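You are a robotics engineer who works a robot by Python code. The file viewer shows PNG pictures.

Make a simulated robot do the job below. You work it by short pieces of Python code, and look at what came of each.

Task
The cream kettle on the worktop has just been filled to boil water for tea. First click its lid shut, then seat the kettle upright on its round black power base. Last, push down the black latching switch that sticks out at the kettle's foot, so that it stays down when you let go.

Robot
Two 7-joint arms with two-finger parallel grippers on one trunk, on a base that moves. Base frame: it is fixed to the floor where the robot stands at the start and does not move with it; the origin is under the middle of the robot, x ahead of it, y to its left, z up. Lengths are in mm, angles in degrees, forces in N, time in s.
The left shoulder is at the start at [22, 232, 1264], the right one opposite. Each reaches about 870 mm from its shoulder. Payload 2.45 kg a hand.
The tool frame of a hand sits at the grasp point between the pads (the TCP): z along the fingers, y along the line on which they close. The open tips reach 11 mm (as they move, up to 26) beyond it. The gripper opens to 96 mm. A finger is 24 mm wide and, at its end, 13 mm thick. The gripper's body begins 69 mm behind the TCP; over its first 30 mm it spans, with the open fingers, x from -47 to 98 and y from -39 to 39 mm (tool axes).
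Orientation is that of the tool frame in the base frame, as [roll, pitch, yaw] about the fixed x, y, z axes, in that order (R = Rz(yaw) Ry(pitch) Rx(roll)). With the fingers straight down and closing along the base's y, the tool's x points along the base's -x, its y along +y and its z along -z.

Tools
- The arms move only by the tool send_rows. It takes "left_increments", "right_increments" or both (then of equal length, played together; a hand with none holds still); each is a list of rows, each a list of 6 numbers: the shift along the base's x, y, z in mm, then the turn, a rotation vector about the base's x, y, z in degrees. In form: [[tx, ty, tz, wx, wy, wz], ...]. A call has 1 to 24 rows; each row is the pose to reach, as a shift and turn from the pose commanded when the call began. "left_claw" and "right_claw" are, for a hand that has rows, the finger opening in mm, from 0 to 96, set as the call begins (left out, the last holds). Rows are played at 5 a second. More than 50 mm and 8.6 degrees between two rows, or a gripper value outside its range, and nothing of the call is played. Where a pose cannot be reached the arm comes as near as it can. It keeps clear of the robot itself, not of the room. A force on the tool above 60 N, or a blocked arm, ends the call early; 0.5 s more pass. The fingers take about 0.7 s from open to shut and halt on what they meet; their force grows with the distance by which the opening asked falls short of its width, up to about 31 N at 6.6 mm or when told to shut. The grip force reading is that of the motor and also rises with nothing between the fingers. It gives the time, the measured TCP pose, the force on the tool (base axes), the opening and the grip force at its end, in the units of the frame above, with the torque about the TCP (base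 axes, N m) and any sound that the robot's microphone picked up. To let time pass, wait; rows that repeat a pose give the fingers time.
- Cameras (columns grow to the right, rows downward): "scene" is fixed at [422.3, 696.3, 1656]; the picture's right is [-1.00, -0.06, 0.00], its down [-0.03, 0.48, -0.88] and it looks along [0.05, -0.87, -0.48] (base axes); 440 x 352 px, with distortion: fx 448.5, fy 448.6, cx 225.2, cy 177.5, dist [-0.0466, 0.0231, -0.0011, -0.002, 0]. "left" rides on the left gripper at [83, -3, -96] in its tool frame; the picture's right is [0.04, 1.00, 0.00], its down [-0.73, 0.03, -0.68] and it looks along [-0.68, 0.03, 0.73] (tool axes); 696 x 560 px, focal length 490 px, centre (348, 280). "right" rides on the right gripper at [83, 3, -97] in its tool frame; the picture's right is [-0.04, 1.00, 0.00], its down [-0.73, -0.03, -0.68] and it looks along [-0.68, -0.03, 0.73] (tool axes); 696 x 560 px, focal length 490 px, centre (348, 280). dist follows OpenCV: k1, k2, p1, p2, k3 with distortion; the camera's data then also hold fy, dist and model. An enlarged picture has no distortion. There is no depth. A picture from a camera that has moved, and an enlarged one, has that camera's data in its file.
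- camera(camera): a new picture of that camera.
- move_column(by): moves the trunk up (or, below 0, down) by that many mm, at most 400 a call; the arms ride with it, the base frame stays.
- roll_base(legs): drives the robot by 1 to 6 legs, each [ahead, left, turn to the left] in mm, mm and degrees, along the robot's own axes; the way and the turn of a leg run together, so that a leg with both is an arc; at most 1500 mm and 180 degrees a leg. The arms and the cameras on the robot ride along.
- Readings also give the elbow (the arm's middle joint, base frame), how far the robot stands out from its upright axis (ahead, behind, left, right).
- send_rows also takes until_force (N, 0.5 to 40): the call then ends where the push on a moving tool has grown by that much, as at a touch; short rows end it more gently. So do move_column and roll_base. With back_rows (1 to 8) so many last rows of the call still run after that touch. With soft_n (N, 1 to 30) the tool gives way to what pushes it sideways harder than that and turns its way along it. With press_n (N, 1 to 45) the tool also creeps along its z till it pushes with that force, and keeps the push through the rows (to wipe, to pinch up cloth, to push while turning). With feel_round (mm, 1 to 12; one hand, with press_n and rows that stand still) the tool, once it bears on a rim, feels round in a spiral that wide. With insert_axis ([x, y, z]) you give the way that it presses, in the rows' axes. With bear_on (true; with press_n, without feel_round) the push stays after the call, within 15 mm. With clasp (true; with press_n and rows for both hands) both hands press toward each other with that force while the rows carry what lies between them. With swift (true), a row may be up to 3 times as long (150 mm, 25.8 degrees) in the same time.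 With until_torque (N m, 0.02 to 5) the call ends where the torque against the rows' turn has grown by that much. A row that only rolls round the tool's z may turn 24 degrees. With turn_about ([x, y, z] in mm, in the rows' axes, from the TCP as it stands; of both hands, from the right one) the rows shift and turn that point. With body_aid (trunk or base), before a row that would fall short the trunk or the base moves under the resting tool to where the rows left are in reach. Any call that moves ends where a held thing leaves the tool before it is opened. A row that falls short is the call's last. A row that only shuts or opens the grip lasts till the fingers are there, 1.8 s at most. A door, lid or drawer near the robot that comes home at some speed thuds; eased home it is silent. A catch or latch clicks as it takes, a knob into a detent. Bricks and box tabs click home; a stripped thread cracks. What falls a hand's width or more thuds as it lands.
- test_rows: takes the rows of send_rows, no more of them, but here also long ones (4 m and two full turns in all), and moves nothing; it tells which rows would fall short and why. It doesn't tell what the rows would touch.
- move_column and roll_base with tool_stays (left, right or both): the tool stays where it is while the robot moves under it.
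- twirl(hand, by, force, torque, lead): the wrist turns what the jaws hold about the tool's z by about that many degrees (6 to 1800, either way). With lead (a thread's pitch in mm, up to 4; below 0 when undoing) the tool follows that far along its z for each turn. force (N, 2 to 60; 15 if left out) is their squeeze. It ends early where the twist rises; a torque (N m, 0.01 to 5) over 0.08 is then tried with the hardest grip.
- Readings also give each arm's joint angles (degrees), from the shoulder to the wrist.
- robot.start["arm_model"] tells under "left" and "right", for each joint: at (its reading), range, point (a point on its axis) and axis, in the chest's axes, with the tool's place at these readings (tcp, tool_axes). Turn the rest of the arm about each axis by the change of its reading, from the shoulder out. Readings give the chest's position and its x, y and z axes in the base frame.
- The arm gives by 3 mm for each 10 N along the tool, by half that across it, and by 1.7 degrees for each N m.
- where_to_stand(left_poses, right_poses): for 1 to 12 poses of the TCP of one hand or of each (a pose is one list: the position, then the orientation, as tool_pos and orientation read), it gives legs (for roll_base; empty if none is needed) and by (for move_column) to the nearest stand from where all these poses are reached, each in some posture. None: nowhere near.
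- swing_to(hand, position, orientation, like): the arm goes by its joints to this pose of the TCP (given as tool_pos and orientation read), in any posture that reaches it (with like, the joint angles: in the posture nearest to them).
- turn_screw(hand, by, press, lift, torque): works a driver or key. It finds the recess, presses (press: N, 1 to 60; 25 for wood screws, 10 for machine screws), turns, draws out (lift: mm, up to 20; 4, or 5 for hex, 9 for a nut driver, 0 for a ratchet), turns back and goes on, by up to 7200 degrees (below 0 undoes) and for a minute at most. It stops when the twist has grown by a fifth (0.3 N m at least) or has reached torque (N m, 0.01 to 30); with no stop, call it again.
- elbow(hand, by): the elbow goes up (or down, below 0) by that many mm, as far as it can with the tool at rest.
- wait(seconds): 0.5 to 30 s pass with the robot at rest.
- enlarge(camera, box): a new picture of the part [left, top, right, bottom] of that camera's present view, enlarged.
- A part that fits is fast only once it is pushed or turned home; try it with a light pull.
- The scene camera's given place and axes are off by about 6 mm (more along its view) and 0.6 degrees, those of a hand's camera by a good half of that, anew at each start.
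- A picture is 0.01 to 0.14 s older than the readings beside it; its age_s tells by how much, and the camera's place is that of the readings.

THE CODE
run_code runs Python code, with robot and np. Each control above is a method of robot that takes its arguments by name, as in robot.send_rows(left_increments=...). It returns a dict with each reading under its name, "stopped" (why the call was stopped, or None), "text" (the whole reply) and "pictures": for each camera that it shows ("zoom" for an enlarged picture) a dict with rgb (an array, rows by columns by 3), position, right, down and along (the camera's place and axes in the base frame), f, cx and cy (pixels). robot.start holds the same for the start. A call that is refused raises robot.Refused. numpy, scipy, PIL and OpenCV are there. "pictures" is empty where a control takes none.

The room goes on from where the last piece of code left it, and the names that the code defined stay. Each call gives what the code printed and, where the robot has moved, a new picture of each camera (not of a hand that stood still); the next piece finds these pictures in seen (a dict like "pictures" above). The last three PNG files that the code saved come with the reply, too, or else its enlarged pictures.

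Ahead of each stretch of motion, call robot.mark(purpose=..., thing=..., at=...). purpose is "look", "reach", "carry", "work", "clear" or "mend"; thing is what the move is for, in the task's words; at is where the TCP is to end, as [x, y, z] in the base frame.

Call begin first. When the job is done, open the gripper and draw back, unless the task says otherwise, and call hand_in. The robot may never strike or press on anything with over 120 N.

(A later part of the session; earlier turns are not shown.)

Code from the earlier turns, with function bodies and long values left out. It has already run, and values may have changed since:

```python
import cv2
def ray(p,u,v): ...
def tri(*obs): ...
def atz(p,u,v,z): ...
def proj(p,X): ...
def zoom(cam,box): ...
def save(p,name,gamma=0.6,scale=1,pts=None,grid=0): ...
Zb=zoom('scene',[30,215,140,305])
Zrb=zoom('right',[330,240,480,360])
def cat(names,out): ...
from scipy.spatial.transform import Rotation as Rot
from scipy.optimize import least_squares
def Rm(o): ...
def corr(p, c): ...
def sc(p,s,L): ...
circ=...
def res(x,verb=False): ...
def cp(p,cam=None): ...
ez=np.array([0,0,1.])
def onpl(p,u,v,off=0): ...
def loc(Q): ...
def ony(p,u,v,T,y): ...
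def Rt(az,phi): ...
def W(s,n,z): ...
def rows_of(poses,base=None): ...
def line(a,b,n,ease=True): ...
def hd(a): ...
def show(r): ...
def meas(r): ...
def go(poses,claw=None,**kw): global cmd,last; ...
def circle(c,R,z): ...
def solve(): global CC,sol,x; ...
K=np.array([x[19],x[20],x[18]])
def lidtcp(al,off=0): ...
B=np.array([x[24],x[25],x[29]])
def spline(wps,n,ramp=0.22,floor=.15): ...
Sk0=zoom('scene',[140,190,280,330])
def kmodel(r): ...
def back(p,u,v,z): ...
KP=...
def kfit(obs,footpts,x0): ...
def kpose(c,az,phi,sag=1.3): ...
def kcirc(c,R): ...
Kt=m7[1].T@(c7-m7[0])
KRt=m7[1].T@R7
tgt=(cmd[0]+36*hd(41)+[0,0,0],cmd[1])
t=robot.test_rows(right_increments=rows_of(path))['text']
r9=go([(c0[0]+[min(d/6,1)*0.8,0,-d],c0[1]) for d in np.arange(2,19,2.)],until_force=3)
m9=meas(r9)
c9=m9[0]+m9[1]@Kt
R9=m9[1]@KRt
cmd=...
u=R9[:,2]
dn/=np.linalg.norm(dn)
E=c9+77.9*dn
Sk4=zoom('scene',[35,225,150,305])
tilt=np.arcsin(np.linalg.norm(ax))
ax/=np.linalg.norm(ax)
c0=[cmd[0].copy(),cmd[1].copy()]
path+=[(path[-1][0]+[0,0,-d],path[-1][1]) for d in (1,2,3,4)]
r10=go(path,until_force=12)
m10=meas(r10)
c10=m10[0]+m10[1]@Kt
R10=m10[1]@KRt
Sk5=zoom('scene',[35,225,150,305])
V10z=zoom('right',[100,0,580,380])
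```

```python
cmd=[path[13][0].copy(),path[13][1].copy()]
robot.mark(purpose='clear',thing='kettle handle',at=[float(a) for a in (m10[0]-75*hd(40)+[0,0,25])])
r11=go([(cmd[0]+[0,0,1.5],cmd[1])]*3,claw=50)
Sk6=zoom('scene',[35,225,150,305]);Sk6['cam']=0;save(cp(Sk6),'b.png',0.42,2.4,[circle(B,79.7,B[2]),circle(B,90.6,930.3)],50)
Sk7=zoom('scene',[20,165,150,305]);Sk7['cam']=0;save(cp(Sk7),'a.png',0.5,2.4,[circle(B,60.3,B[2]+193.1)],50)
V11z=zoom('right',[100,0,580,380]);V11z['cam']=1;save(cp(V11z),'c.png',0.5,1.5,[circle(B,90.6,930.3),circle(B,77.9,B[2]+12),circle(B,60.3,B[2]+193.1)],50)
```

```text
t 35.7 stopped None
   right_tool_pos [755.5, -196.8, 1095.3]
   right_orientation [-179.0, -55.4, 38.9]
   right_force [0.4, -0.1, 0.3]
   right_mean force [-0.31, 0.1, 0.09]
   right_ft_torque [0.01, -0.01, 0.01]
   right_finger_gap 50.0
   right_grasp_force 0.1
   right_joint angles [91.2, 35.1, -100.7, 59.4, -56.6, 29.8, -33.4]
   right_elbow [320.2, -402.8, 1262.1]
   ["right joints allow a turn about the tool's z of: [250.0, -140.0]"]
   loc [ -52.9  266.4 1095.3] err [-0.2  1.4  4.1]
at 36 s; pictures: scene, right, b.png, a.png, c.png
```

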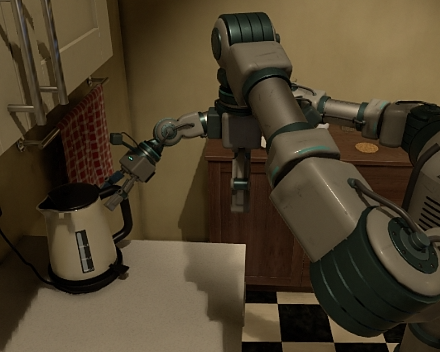

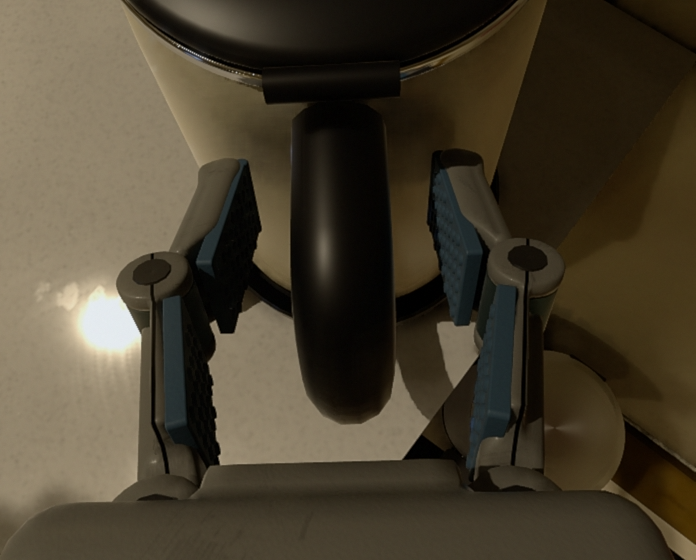

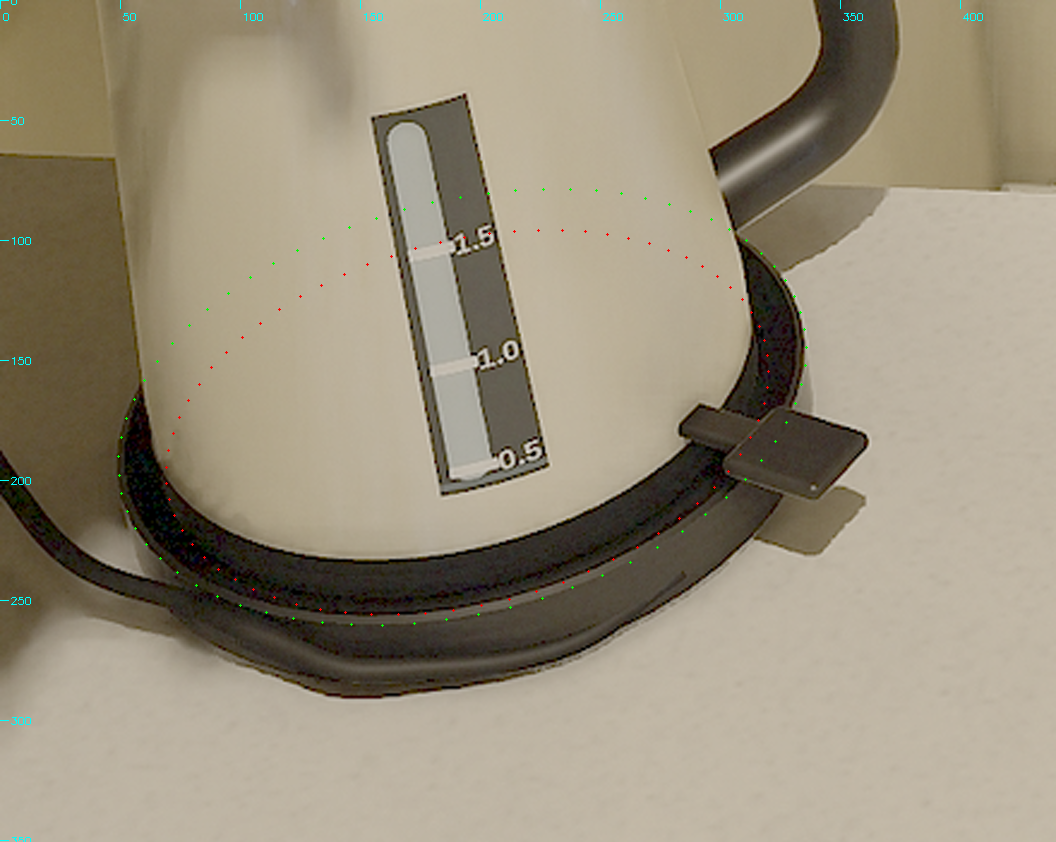

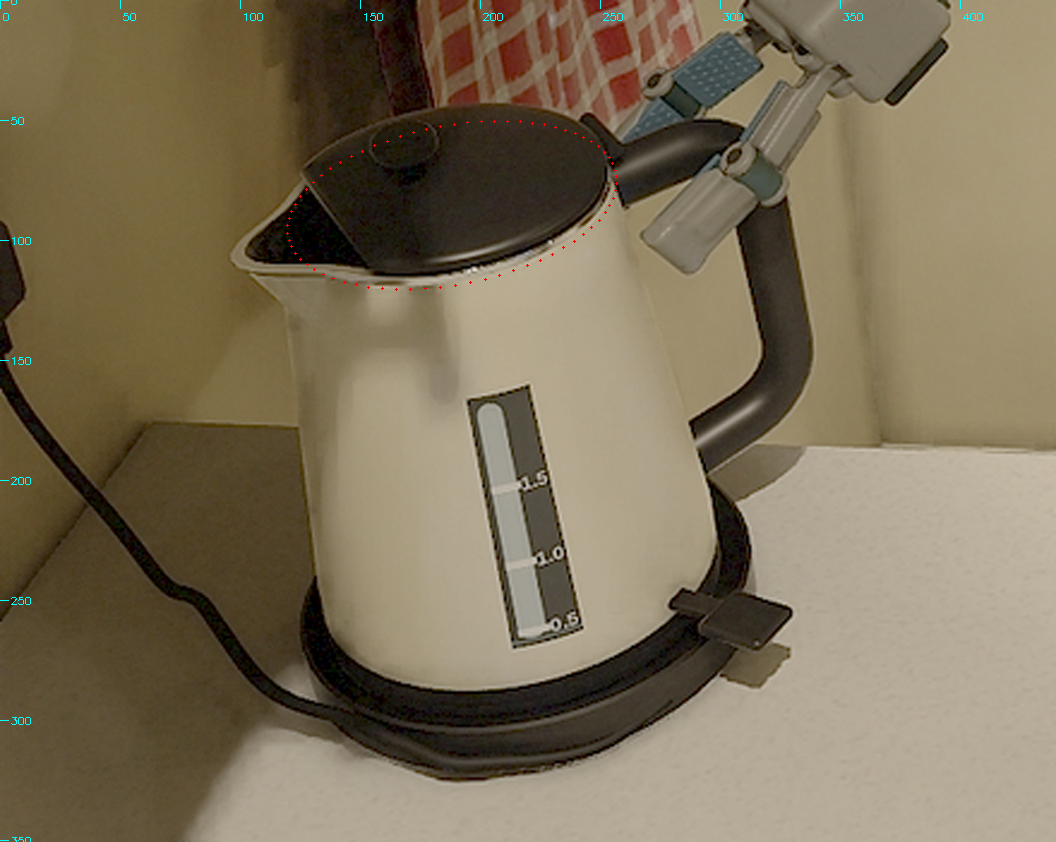

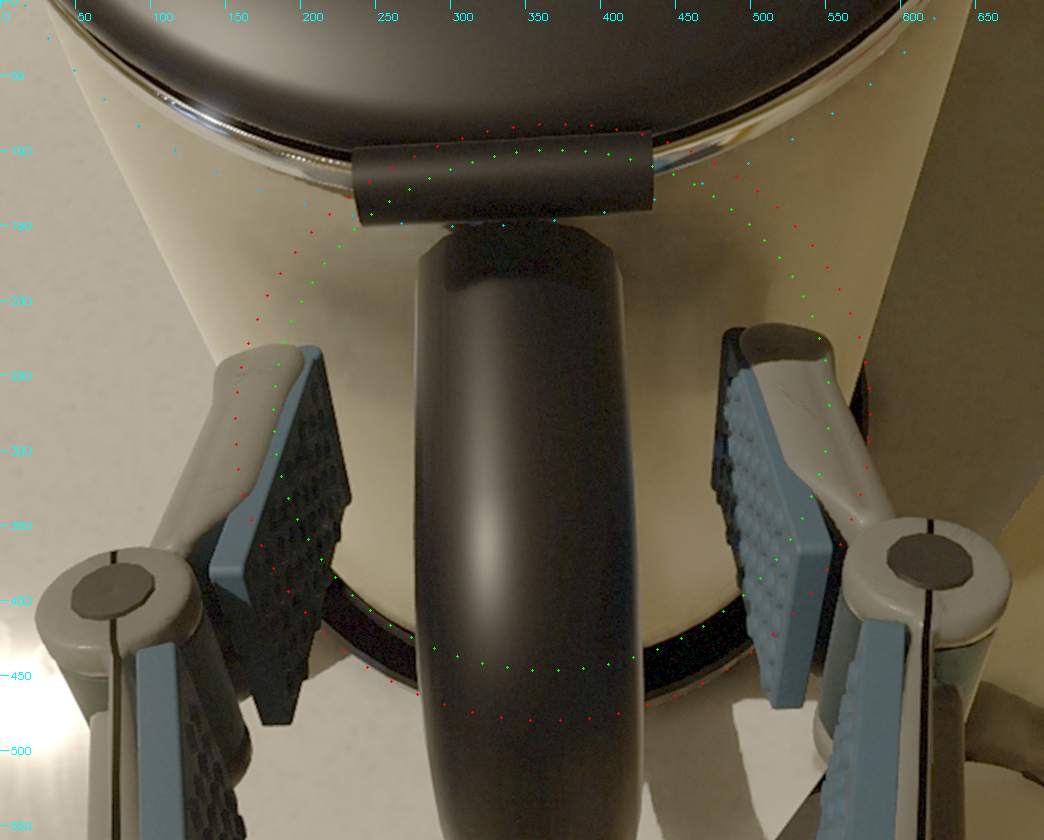

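```python
def stretch(p,name,hi=40,scale=2,pts=None):
    q=dict(p);q['rgb']=np.clip(cv2.GaussianBlur(p['rgb'].astype(float),(0,0),0.8)*255/hi,0,255);save(q,name,0.7,scale,pts,50)
Sk8=zoom('scene',[45,240,135,300]);Sk8['cam']=0
stretch(cp(Zb),'a.png',35,2.4);stretch(cp(Sk8),'b.png',30,2.4);stretch(cp(Zrb),'c.png',40,1.5)
```

```text
at 36 s; pictures: a.png, b.png, c.png
```

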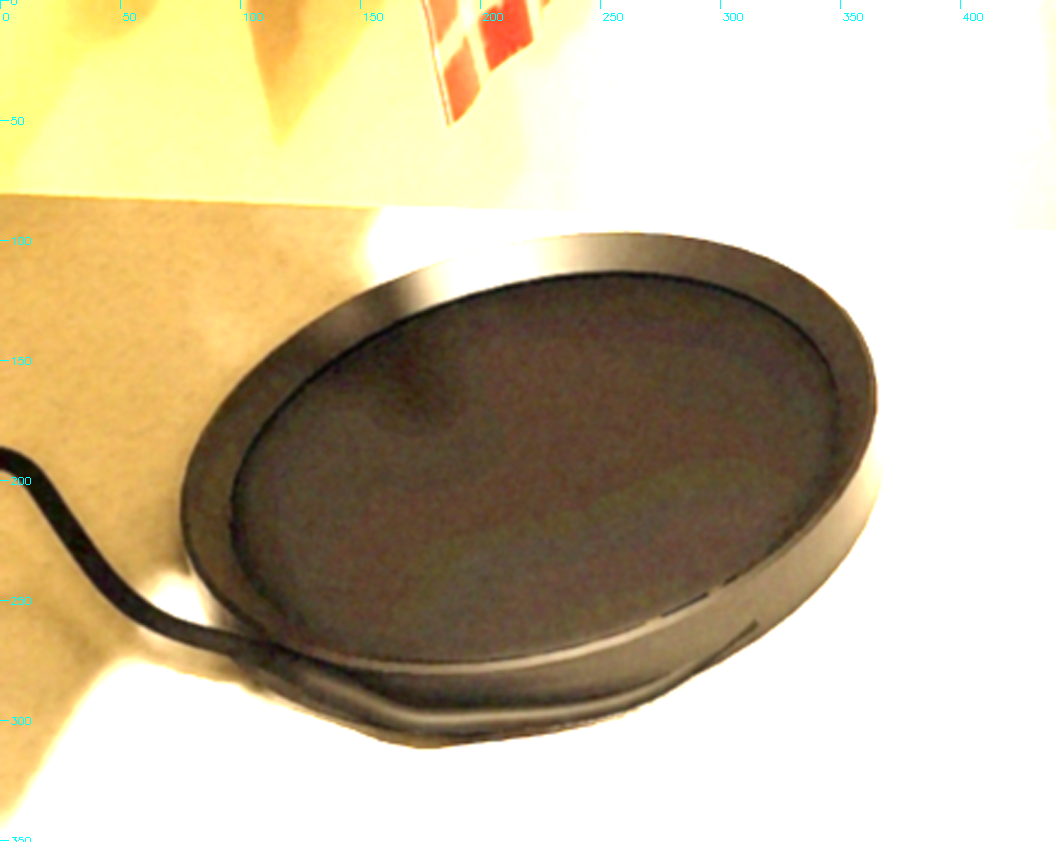

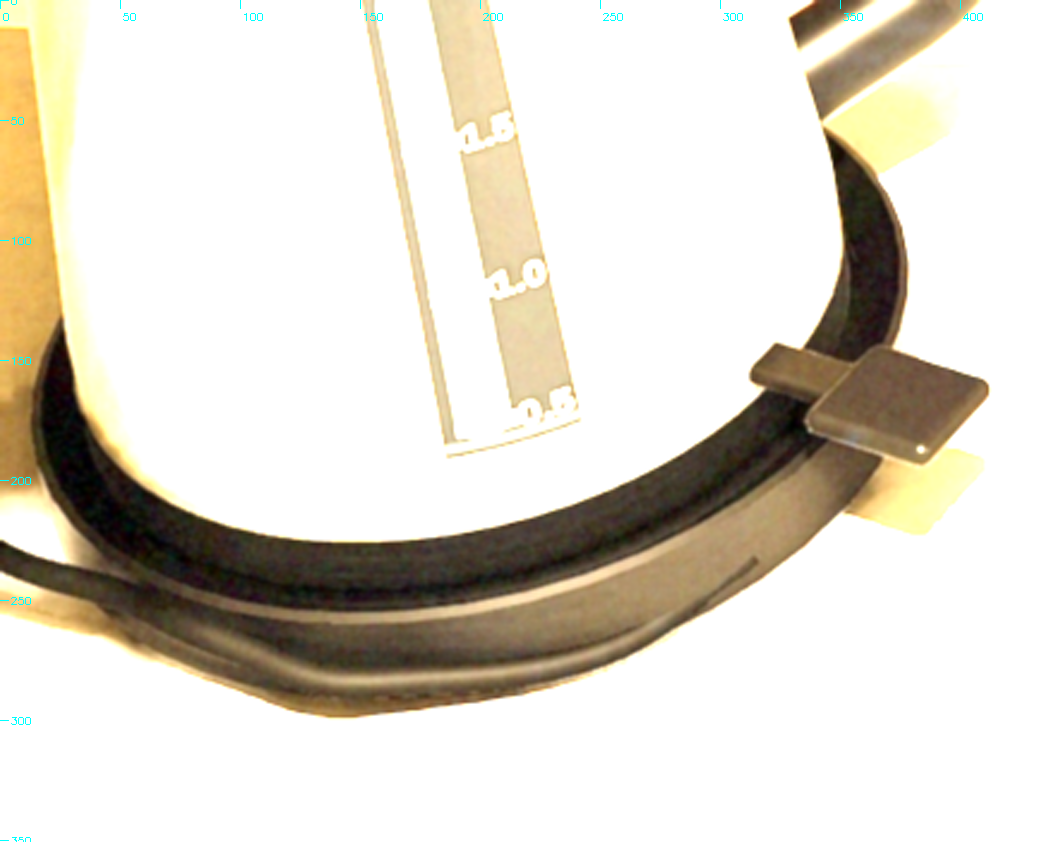

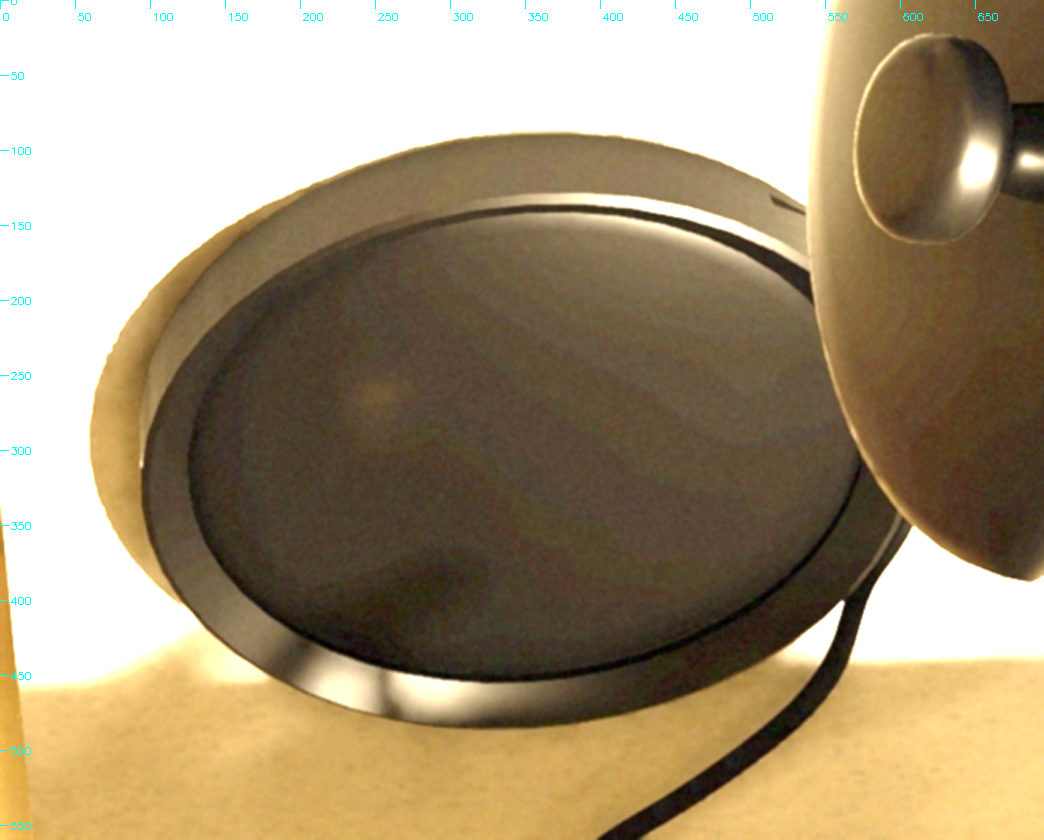

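```python
def fitc(P,z):
    Q=np.array([ (lambda o,d:o+d*(z-o[2])/d[2])(*ray(cp(p),u,v)) for p,u,v in P])[:,:2]
    return Q
def shiftfit(P,z=930.3,R=90.6):
    Q=fitc(P,z);s=least_squares(lambda c:np.linalg.norm(Q-c,axis=1)-R,B[:2]);return s.x-B[:2],s.fun.round(1)
def joint(views,z0,R0):
    # views: (base outer points, feature points)
    sh=[shiftfit(a)[0] for a,b in views]
    def f(q): return np.concatenate([np.linalg.norm(fitc(b,q[2])-s-B[:2]-q[:2],axis=1)-q[3] for (a,b),s in zip(views,sh)])
    s=least_squares(f,[0,0,z0,R0]);print('shifts',np.round(sh,1),'fit dx,dy,z,R',s.x.round(1),s.fun.round(1))
bo8=sc(Sk8,2.4,[(33,420),(45,350),(55,495),(200,598),(370,624),(550,597),(700,535),(800,462),(906,270),(880,182),(840,137)])
bo11=sc(V11z,1.5,[(330,635),(370,672),(412,695),(645,702),(700,684),(750,652),(868,420)])
print(shiftfit(bo8),shiftfit(bo11))
cr8=sc(Sk8,2.4,[(80,405),(130,475),(220,523),(370,542),(550,512),(700,440),(760,393),(843,250)])
cr11=sc(V11z,1.5,[(340,578),(380,617),(410,636),(645,645),(700,625),(740,595)])
joint([(bo8,cr8),(bo11,cr11)],938,78)
ft8=sc(Sk8,2.4,[(110,470),(200,555),(370,588),(550,557),(700,487),(855,290)])
for z in (922,924,926,928):
    Q=fitc(ft8,z)-shiftfit(bo8)[0]-B[:2];s=least_squares(lambda q:np.linalg.norm(Q-q[:2],axis=1)-q[2],[0,0,78]);print(z,s.x.round(1),s.fun.round(1))
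boZb=[t for t in circ['btop'] if t[0] is Zb];boZr=[t for t in circ['btop'] if t[0] is Zrb]
joint([(boZb,sc(Zb,2.4,[(620,274),(760,301),(835,390),(480,297),(350,352),(236,500),(690,601)])),(boZr,sc(Zrb,1.5,[(500,678),(400,667),(300,632),(192,460),(600,669),(700,634),(800,565),(560,212),(700,224),(780,262),(450,221)]))],923,79)
V11y=zoom('right',[230,230,470,350]);V11y['cam']=1;stretch(cp(V11y),'a.png',30,1.5)
Sk0b=dict(Sk0);save(cp(Sk0),'b.png',0.5,2.4,[circle(K,77.9,909.7),circle(K,77.9,921.7)],50)
```

```text
(array([ 0.42862715, -0.40792146]), array([-0.4, -0.1, -0.7, -0.8,  0.4,  0.7,  0.3, -0.7, -0.7, -0.5, -0. ])) (array([-0.28531526,  0.46058539]), array([-0.9,  0.5,  0.7, -0.8,  0.3,  0.2, -0.1]))
shifts [[ 0.4 -0.4]
 [-0.3  0.5]] fit dx,dy,z,R [  1.2   0.3 940.8  78.7] [ 0.2 -0.2 -0.   0.   0.3 -0.2 -0.1  0.4 -0.8  0.3  0.6 -0.9  0.4  0.1]
922 [ 4.2 -8.4 79.5] [-0.7  0.5  0.9 -0.3 -1.   0.6]
924 [ 3.1 -6.1 79.3] [-0.7  0.5  0.9 -0.3 -1.   0.6]
926 [ 2.  -3.8 79.1] [-0.7  0.5  0.9 -0.3 -1.   0.5]
928 [ 1.  -1.5 78.9] [-0.7  0.5  0.9 -0.3 -1.   0.5]
shifts [[ 0.1 -0.1]
 [-0.2 -0.3]] fit dx,dy,z,R [ -0.9   0.7 924.   79.2] [ 0.   0.6 -0.9 -1.3  0.2 -0.3 -1.3  0.1  0.2  1.1  0.1  0.5 -0.4 -0.7 -1.1  1.7  1.7 -0.1]
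at 36 s; pictures: a.png, b.png
```

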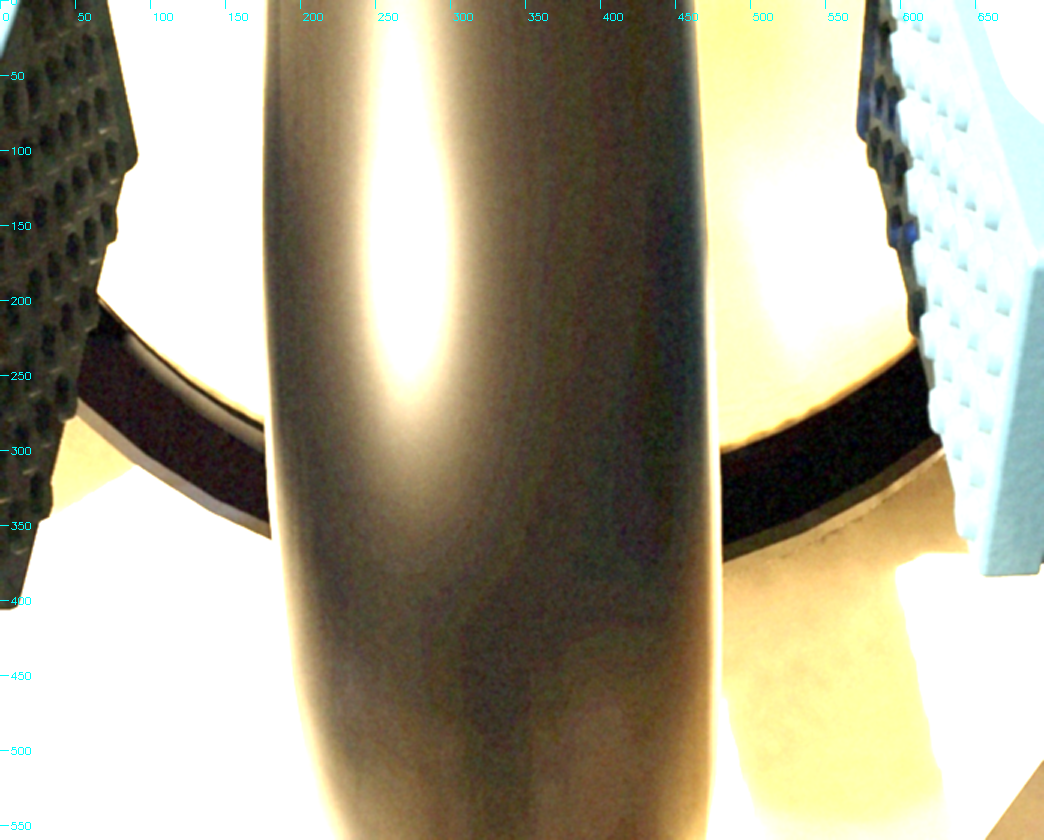

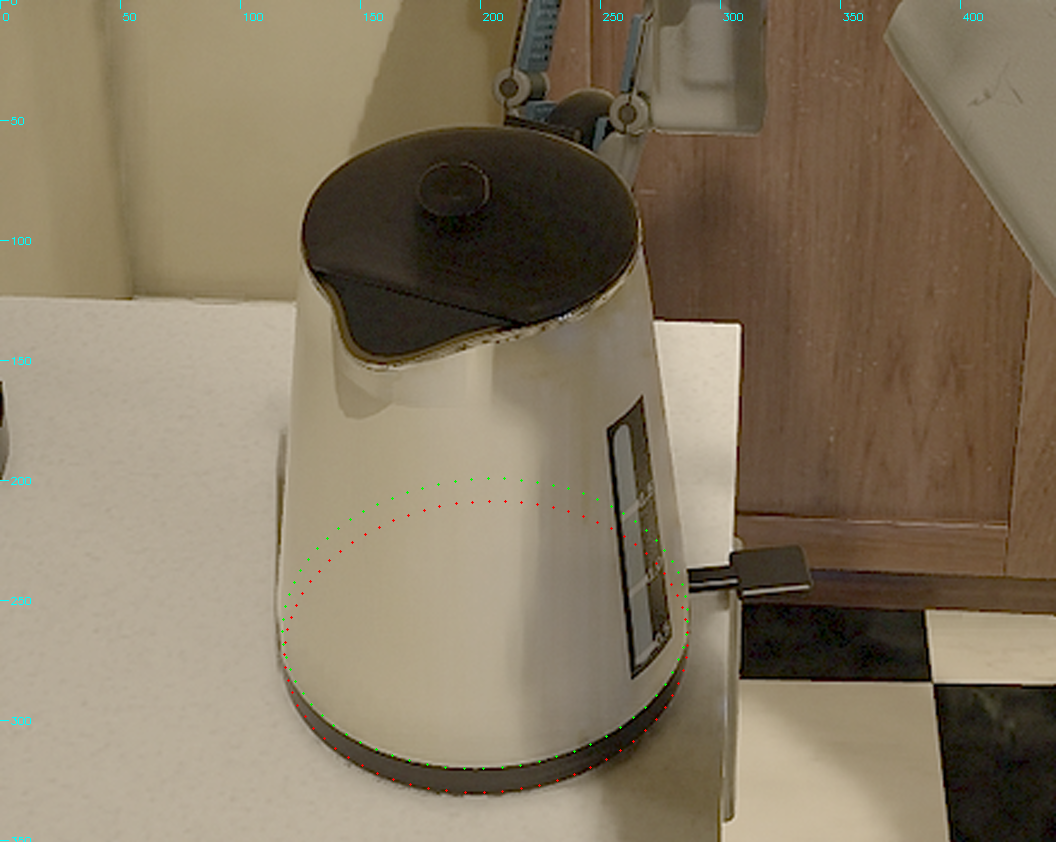

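```python
KB=B+[1.2,0.3,0]
for u_,v_ in [(288,330),(318,570),(628,215),(708,475)]:
    o,d=ray(cp(Sk7),u_/2.4,v_/2.4);t=((KB-o)[:2]@d[:2])/(d[:2]@d[:2]);Q=o+t*d;print('wall r',np.hypot(*(Q-KB)[:2]).round(1),'z',Q[2].round(),'expect',round(float(np.interp(Q[2]-18.5,[925,1033,1063,1092],[78,67.3,64.7,61.3])),1))
sw1=c10+R10@(KP['swh']-K);sw2=tri((cp(V10z),185/1.5,594/1.5),(cp(Sk5),796/2.4,449/2.4));print(sw1,sw2)
SW=(sw1+sw2[0])/2
cmd=meas(r11)
RS=Rt(0,52)
def swtcp(P,h): return (P+[0,0,h]+10*RS[:,0]-25.5*RS[:,2],RS)
a1=(cmd[0]-25*hd(39)+[0,0,30],Rt(39,36));a2=(cmd[0]-68*hd(39)+[0,0,55],Rt(35,40))
a3=(np.array([672,-190,1135.]),Rt(22,46));a4=(np.array([682,-125,1075.]),Rt(7,51));a5=swtcp(SW,25)
path=spline([cmd,a1,a2,a3,a4,a5],21,ramp=0.2)
for p,R in path:
    tip=p+25*R[:,2];q=tip-KB;print(p.round(),'tip s,n,z',round(q@hd(39)),round(q@hd(-51)),round(tip[2]),'r',round(np.hypot(*q[:2])))
t=robot.test_rows(right_increments=rows_of(path+[swtcp(SW,-20)]))['text'];print(t)
```

```text
wall r 66.5 z 1077.0 expect 65.1
wall r 76.7 z 965.0 expect 75.9
wall r 63.8 z 1097.0 expect 62.9
wall r 78.6 z 966.0 expect 75.7
[ 716.14602465 -102.69728646  950.31582168] (array([ 717.6, -102.6,  948.2]), [0.3, 0.3])
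[ 753. -198. 1099.] tip s,n,z -69 1 1085 r 69
[ 749. -202. 1107.] tip s,n,z -75 1 1093 r 75
[ 743. -207. 1117.] tip s,n,z -83 1 1103 r 83
[ 733. -215. 1129.] tip s,n,z -96 1 1114 r 96
[ 721. -228. 1141.] tip s,n,z -114 4 1125 r 114
[ 708. -238. 1149.] tip s,n,z -131 4 1133 r 131
[ 697. -237. 1150.] tip s,n,z -139 -2 1133 r 139
[ 685. -224. 1146.] tip s,n,z -141 -19 1129 r 142
[ 675. -205. 1141.] tip s,n,z -137 -39 1123 r 143
[ 672. -188. 1134.] tip s,n,z -130 -53 1116 r 140
[ 673. -174. 1126.] tip s,n,z -121 -63 1107 r 136
[ 674. -159. 1114.] tip s,n,z -111 -73 1096 r 133
[ 677. -145. 1101.] tip s,n,z -101 -82 1082 r 130
[ 679. -133. 1087.] tip s,n,z -92 -89 1068 r 128
[ 682. -124. 1073.] tip s,n,z -85 -93 1054 r 126
[ 686. -117. 1059.] tip s,n,z -78 -96 1039 r 123
[ 692. -111. 1043.] tip s,n,z -70 -97 1024 r 120
[ 698. -107. 1027.] tip s,n,z -63 -96 1008 r 115
[ 703. -104. 1014.] tip s,n,z -57 -95 995 r 111
[ 707. -103. 1005.] tip s,n,z -54 -93 986 r 107
[ 709. -103. 1001.] tip s,n,z -52 -92 981 r 106
every row is in reach
at 36 s; pictures: scene
```

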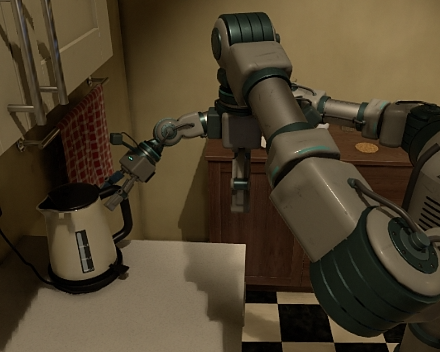

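```python
go(spline([cmd,a1,a2],6))
robot.mark(purpose='reach',thing='black latching switch',at=[float(a) for a in swtcp(SW,0)[0]])
r12=go(spline([cmd,a3,a4,swtcp(SW,20)],14),claw=0)
V12=zoom('right',[200,0,500,240]);V12['cam']=1;save(cp(V12),'a.png',0.5,1.5,[np.array([SW]),circle(B,90.6,930.3),circle(KB,78.3,940.8)],50)
Sk9=zoom('scene',[95,235,165,295]);Sk9['cam']=0;save(cp(Sk9),'b.png',0.5,2.4,[np.array([SW])],50)
```

```text
t 37.5 stopped None
   right_tool_pos [702.1, -240.3, 1150.4]
   right_orientation [179.8, -49.8, 35.5]
   right_force [-0.1, -0.8, -0.3]
   right_ft_torque [0.0, 0.0, 0.02]
   right_finger_gap 50.0
   right_grasp_force 0.1
   right_joint angles [106.6, 45.0, -112.5, 76.9, -67.3, 32.7, -12.2]
   right_elbow [278.1, -456.9, 1323.5]
   ["right joints allow a turn about the tool's z of: [210.0, -160.0]"]
   loc [-111.3  229.8 1150.4] err [-0.6 -0.7  0.1]
t 41.3 stopped None
   right_tool_pos [709.0, -102.3, 995.5]
   right_orientation [-180.0, -37.8, 0.7]
   right_force [0.7, -0.4, 0.5]
   right_ft_torque [-0.03, 0.0, 0.0]
   right_finger_gap 0.1
   right_grasp_force 23.1
   right_joint angles [97.8, 15.6, -122.4, 69.4, -111.7, 44.1, 71.5]
   right_elbow [359.6, -300.8, 1290.5]
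   ["right joints allow a turn about the tool's z of: [110.0, -240.0]"]
   loc [ 21.7 192.  995.5] err [-0.1  0.3 -0. ]
at 41 s; pictures: scene, right, a.png, b.png
```

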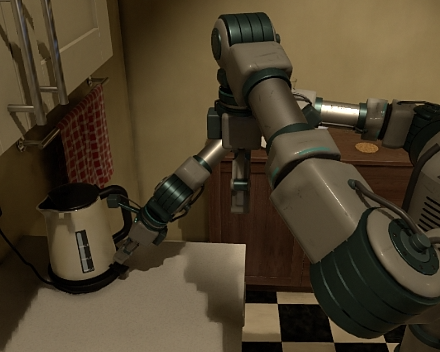

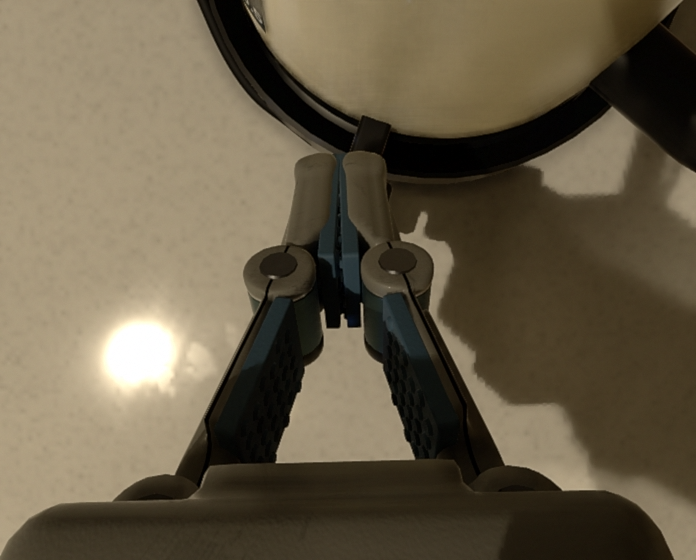

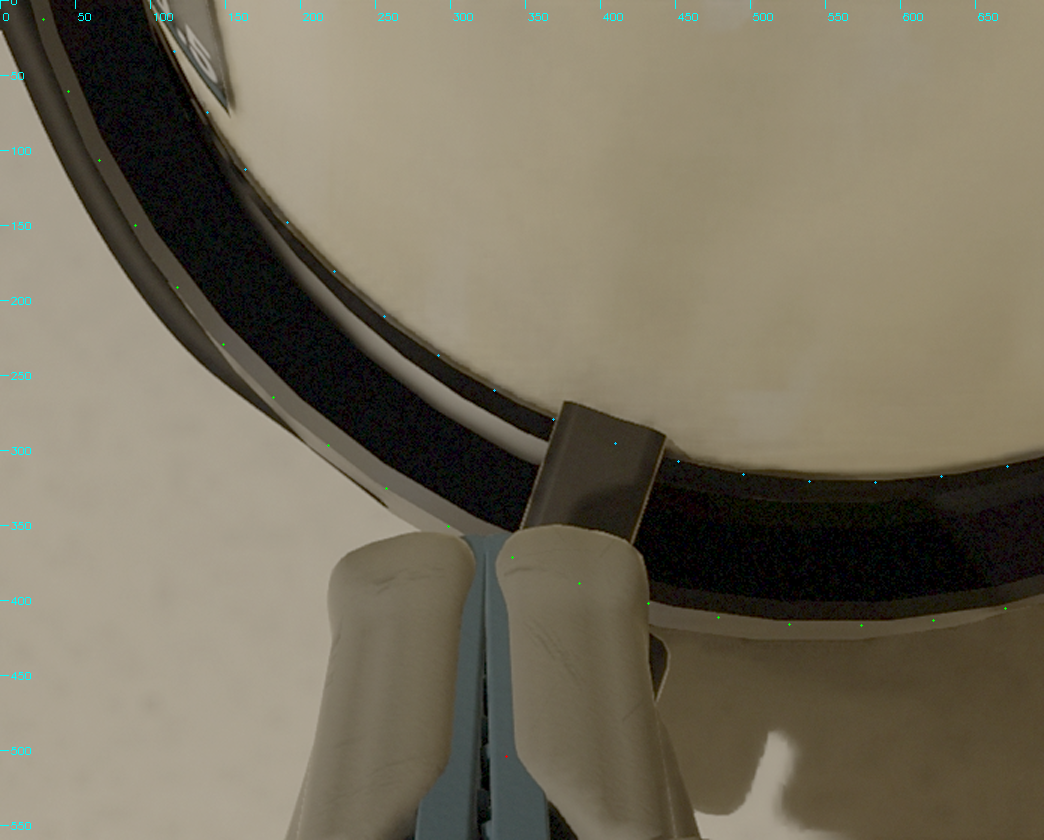

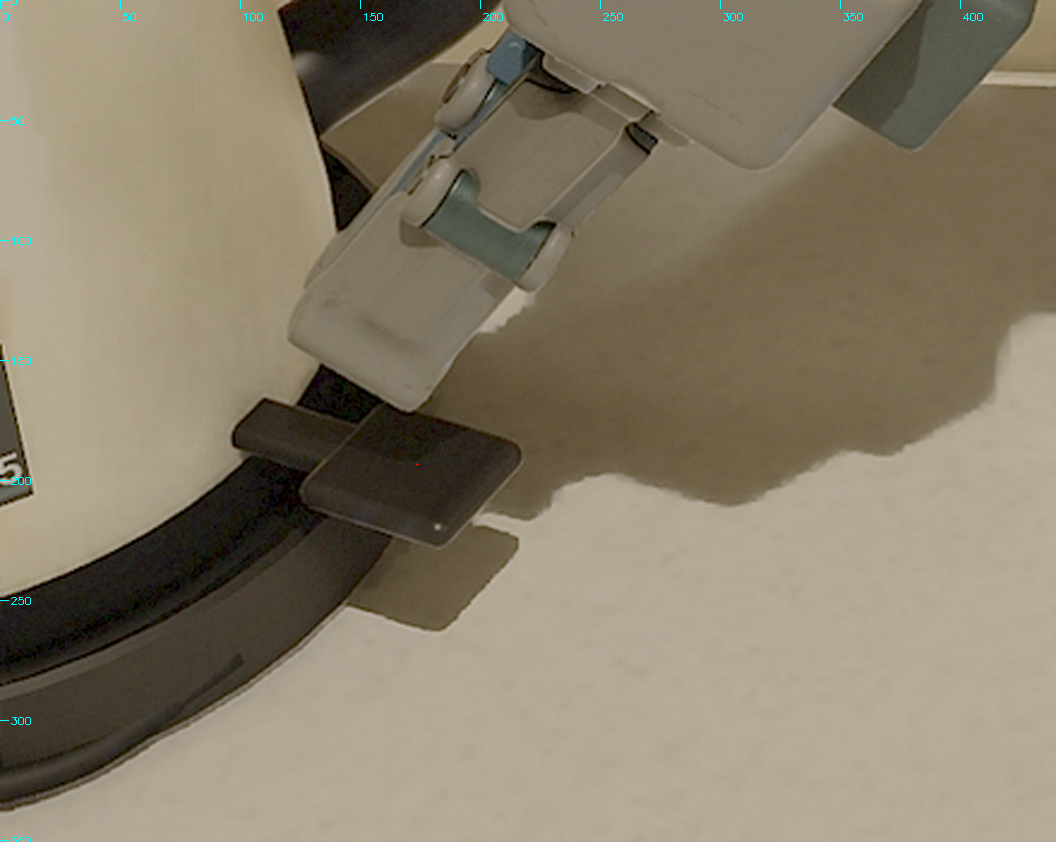

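```python
robot.mark(purpose='work',thing='black latching switch',at=[float(a) for a in swtcp(SW,-10)[0]])
hs=[15,10,6,3]+list(np.arange(1.5,-20,-1.5))
r13=go([swtcp(SW,h) for h in hs],until_force=10)
print('depth',r13['right_tool_pos'][2]-swtcp(SW,0)[0][2])
Sk10=zoom('scene',[95,235,165,295]);Sk10['cam']=0;save(cp(Sk10),'b.png',0.5,2.4,[np.array([SW])],50)
```

```text
t 45.3 stopped stopped in row 17 (right hand): the force on the tool changed by as much as was asked; the commanded pose now lies on the row's line, as far along as the tool got
   right_tool_pos [708.8, -102.4, 967.7]
   right_orientation [-180.0, -37.8, 0.7]
   right_force [-1.1, 0.1, 2.3]
   right_ft_torque [-0.02, -0.02, -0.03]
   right_finger_gap 0.1
   right_grasp_force 23.3
   right_joint angles [94.4, 14.6, -122.6, 66.9, -114.1, 42.5, 72.7]
   right_elbow [359.5, -294.1, 1271.9]
   heard click
   ["right joints allow a turn about the tool's z of: [110.0, -250.0]", 'heard: click', "stopped in row 17 (right hand): the force on the tool changed by as much as was asked; the commanded pose now lies on the row's line, as far along as the tool got"]
   loc [ 21.5 191.9 967.7] err [-0.3  0.2 11.7]
depth -7.808799811034419
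at 45 s; pictures: scene, right, b.png
```

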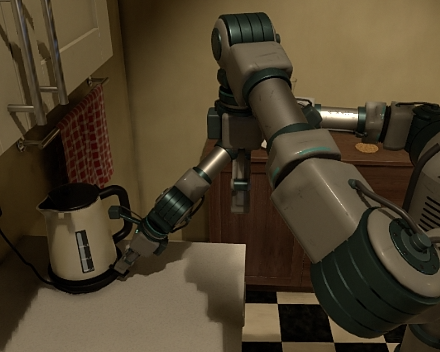

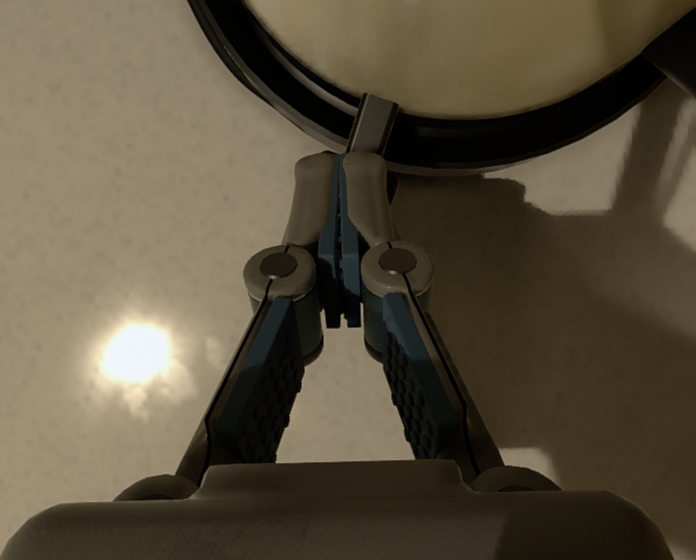

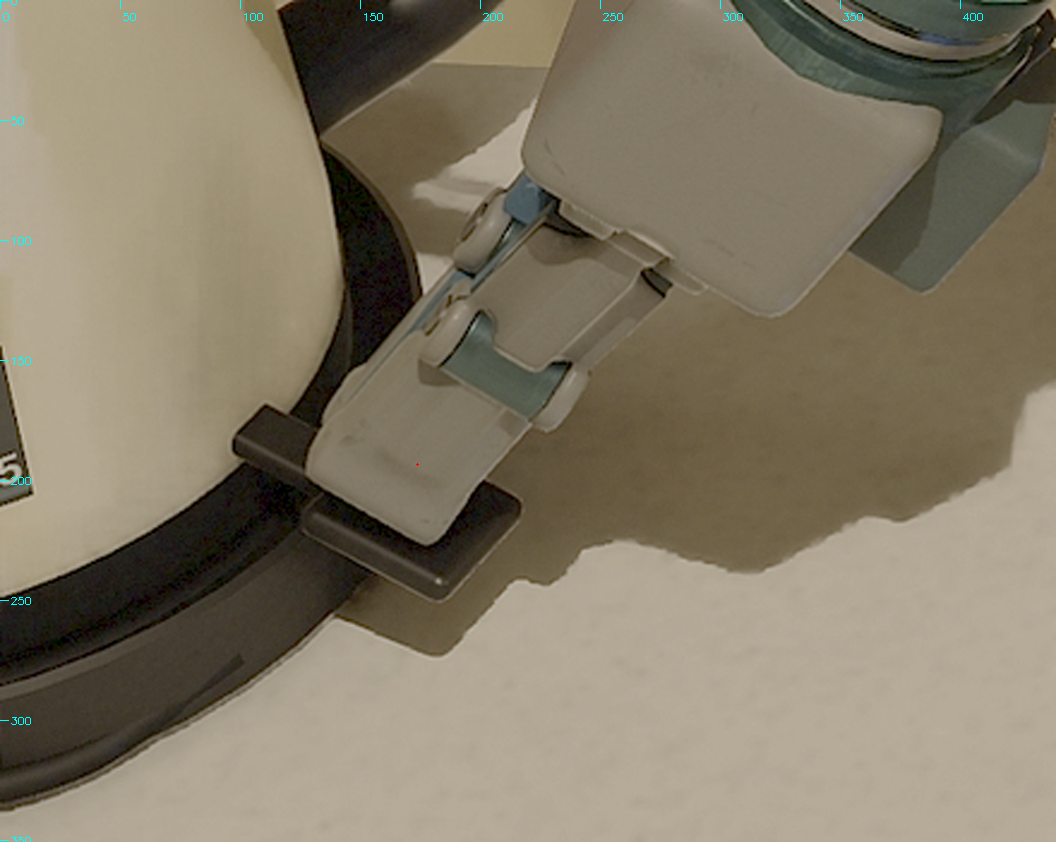

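```python
END=np.array([600,-125,1100.])
robot.mark(purpose='clear',thing='black latching switch',at=[float(a) for a in END])
r14=go(line(cmd,(cmd[0]+[-22,0,38],cmd[1]),4))
Sk11=zoom('scene',[95,235,165,295]);Sk11['cam']=0;save(cp(Sk11),'b.png',0.5,2.4,[np.array([SW])],50)
```

```text
t 46.6 stopped None
   right_tool_pos [688.0, -103.6, 1005.4]
   right_orientation [-179.9, -37.8, 0.5]
   right_force [-0.5, 0.3, 0.2]
   right_ft_torque [0.01, 0.0, 0.03]
   right_finger_gap 0.1
   right_grasp_force 23.1
   right_joint angles [99.5, 18.3, -121.6, 76.6, -115.2, 46.7, 76.0]
   right_elbow [353.9, -314.7, 1301.6]
   ["right joints allow a turn about the tool's z of: [140.0, -250.0]"]
   loc [  13.7  172.6 1005.4] err [ 1.2 -1.2 -0.3]
at 47 s; pictures: scene, right, b.png
```

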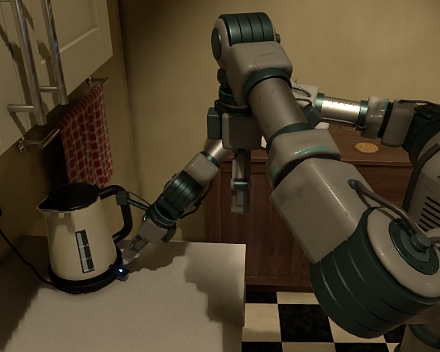

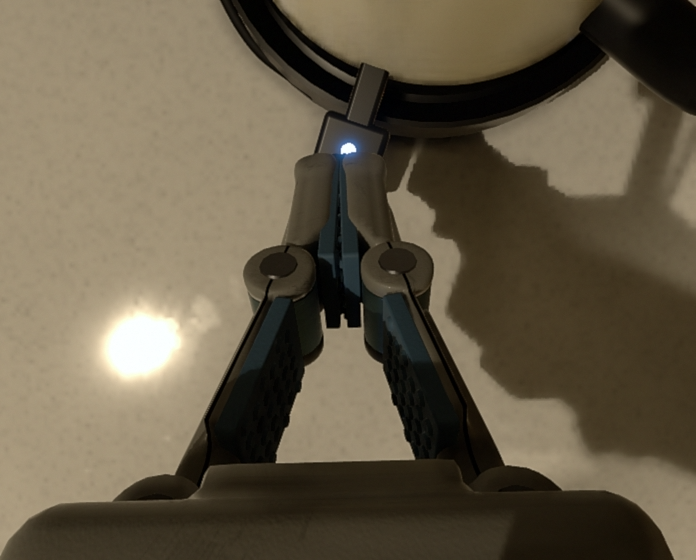

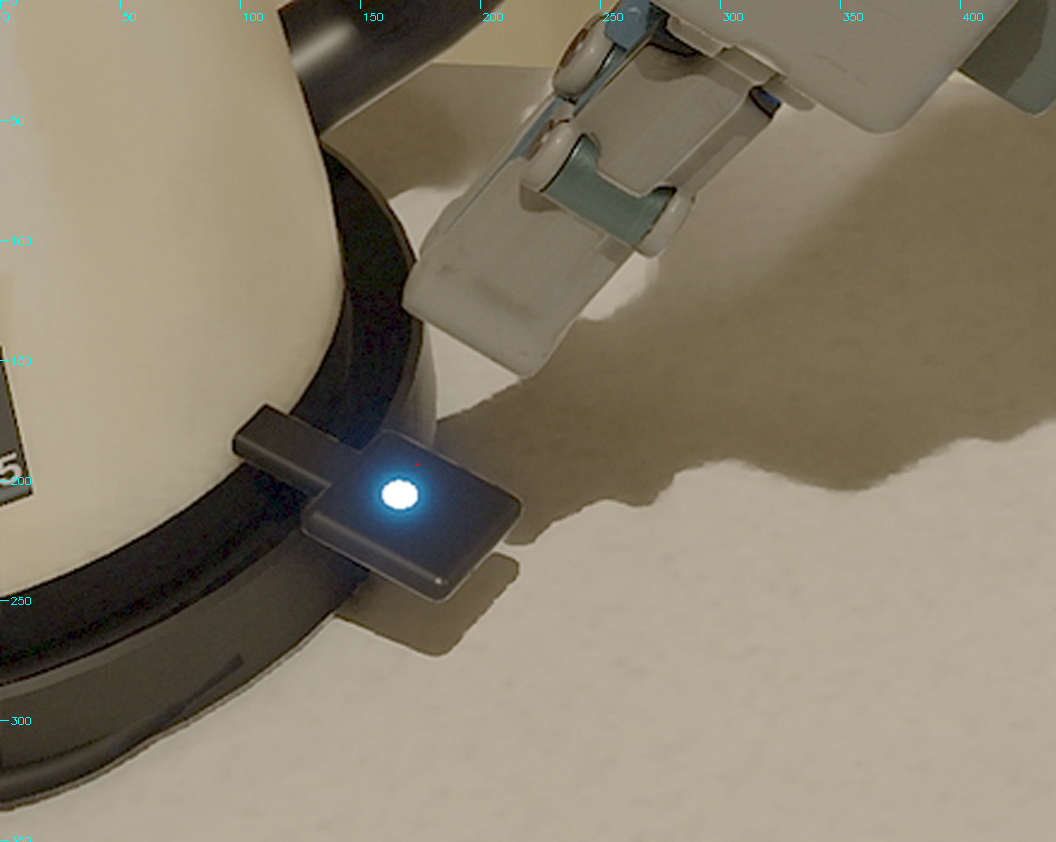

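```python
r15=go(line(cmd,(END,Rt(8,56)),8),claw=96)
F1=zoom('scene',[20,165,170,305]);F1['cam']=0;save(F1,'a.png',0.55,2.4)
F2=zoom('scene',[0,200,260,352]);F2['cam']=0;save(F2,'b.png',0.7,2.4)
```

```text
t 48.6 stopped None
   right_tool_pos [599.7, -124.8, 1099.2]
   right_orientation [179.8, -33.9, 7.6]
   right_force [0.3, -0.2, -0.5]
   right_ft_torque [0.02, -0.01, -0.02]
   right_finger_gap 96.1
   right_grasp_force 0.1
   right_joint angles [113.8, 31.5, -119.7, 100.9, -107.0, 54.0, 70.1]
   right_elbow [310.3, -388.6, 1372.7]
   ["right joints allow a turn about the tool's z of: [110.0, -240.0]"]
   loc [ -34.7   95.8 1099.2] err [-0.3  0.2 -0.8]
at 49 s; pictures: scene, right, a.png, b.png
```

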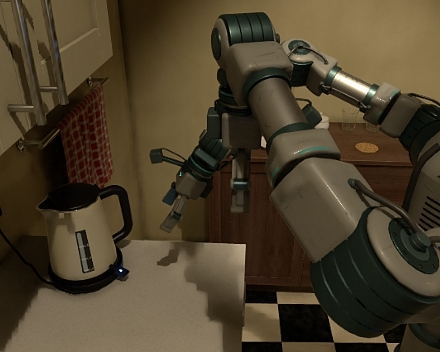

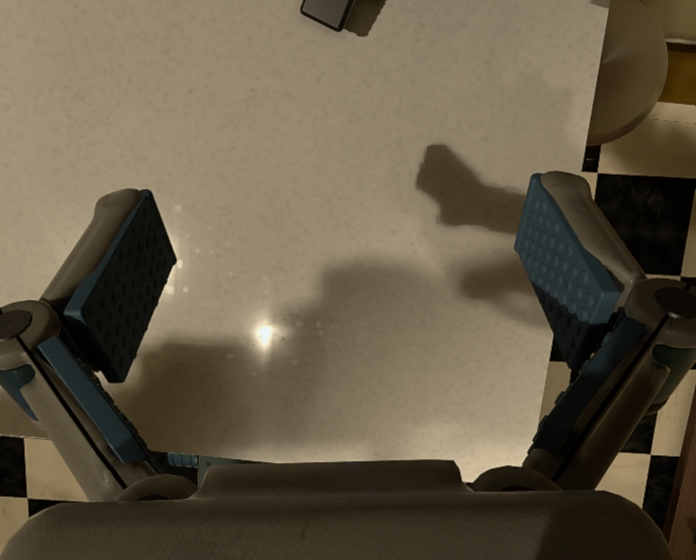

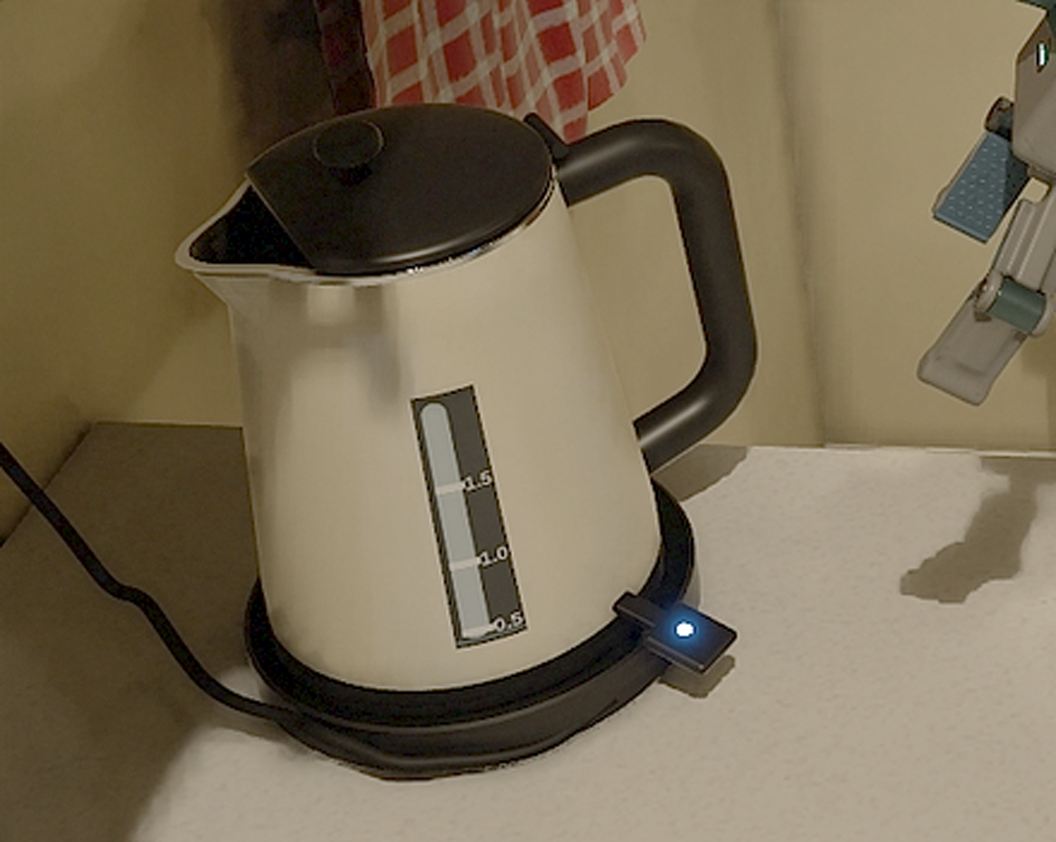

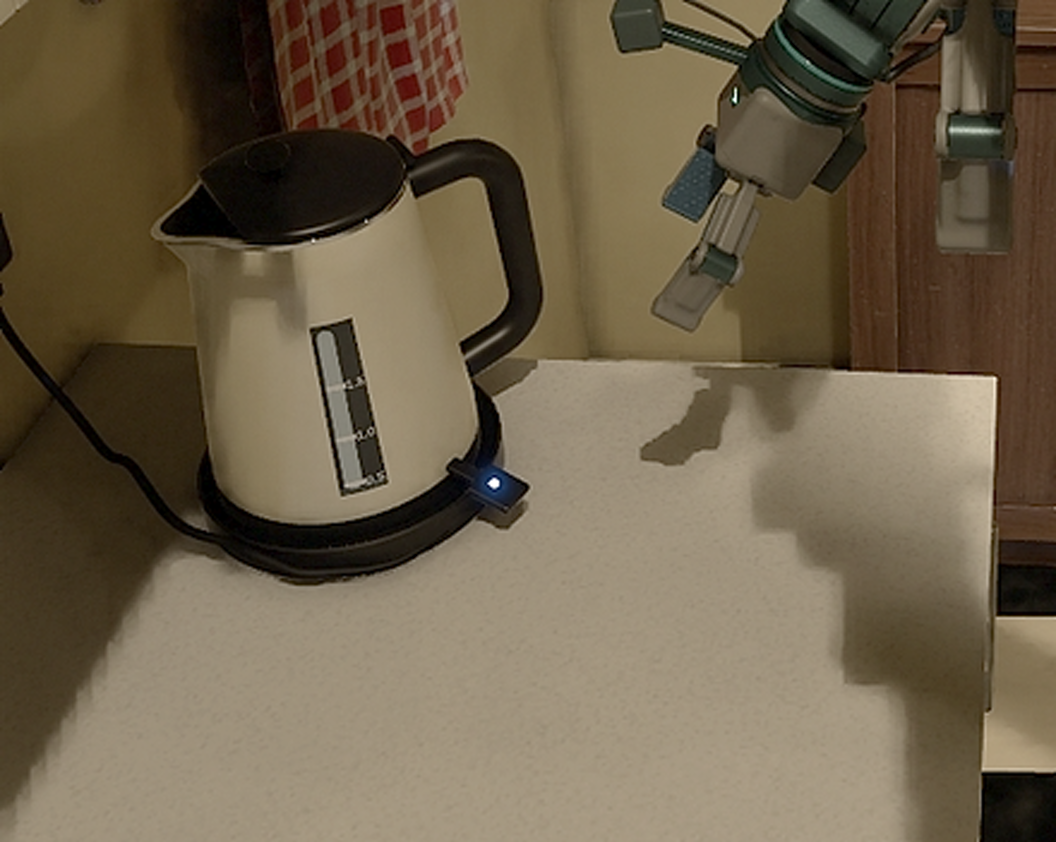

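Request:
hand_in()

```text
Handed in.
```

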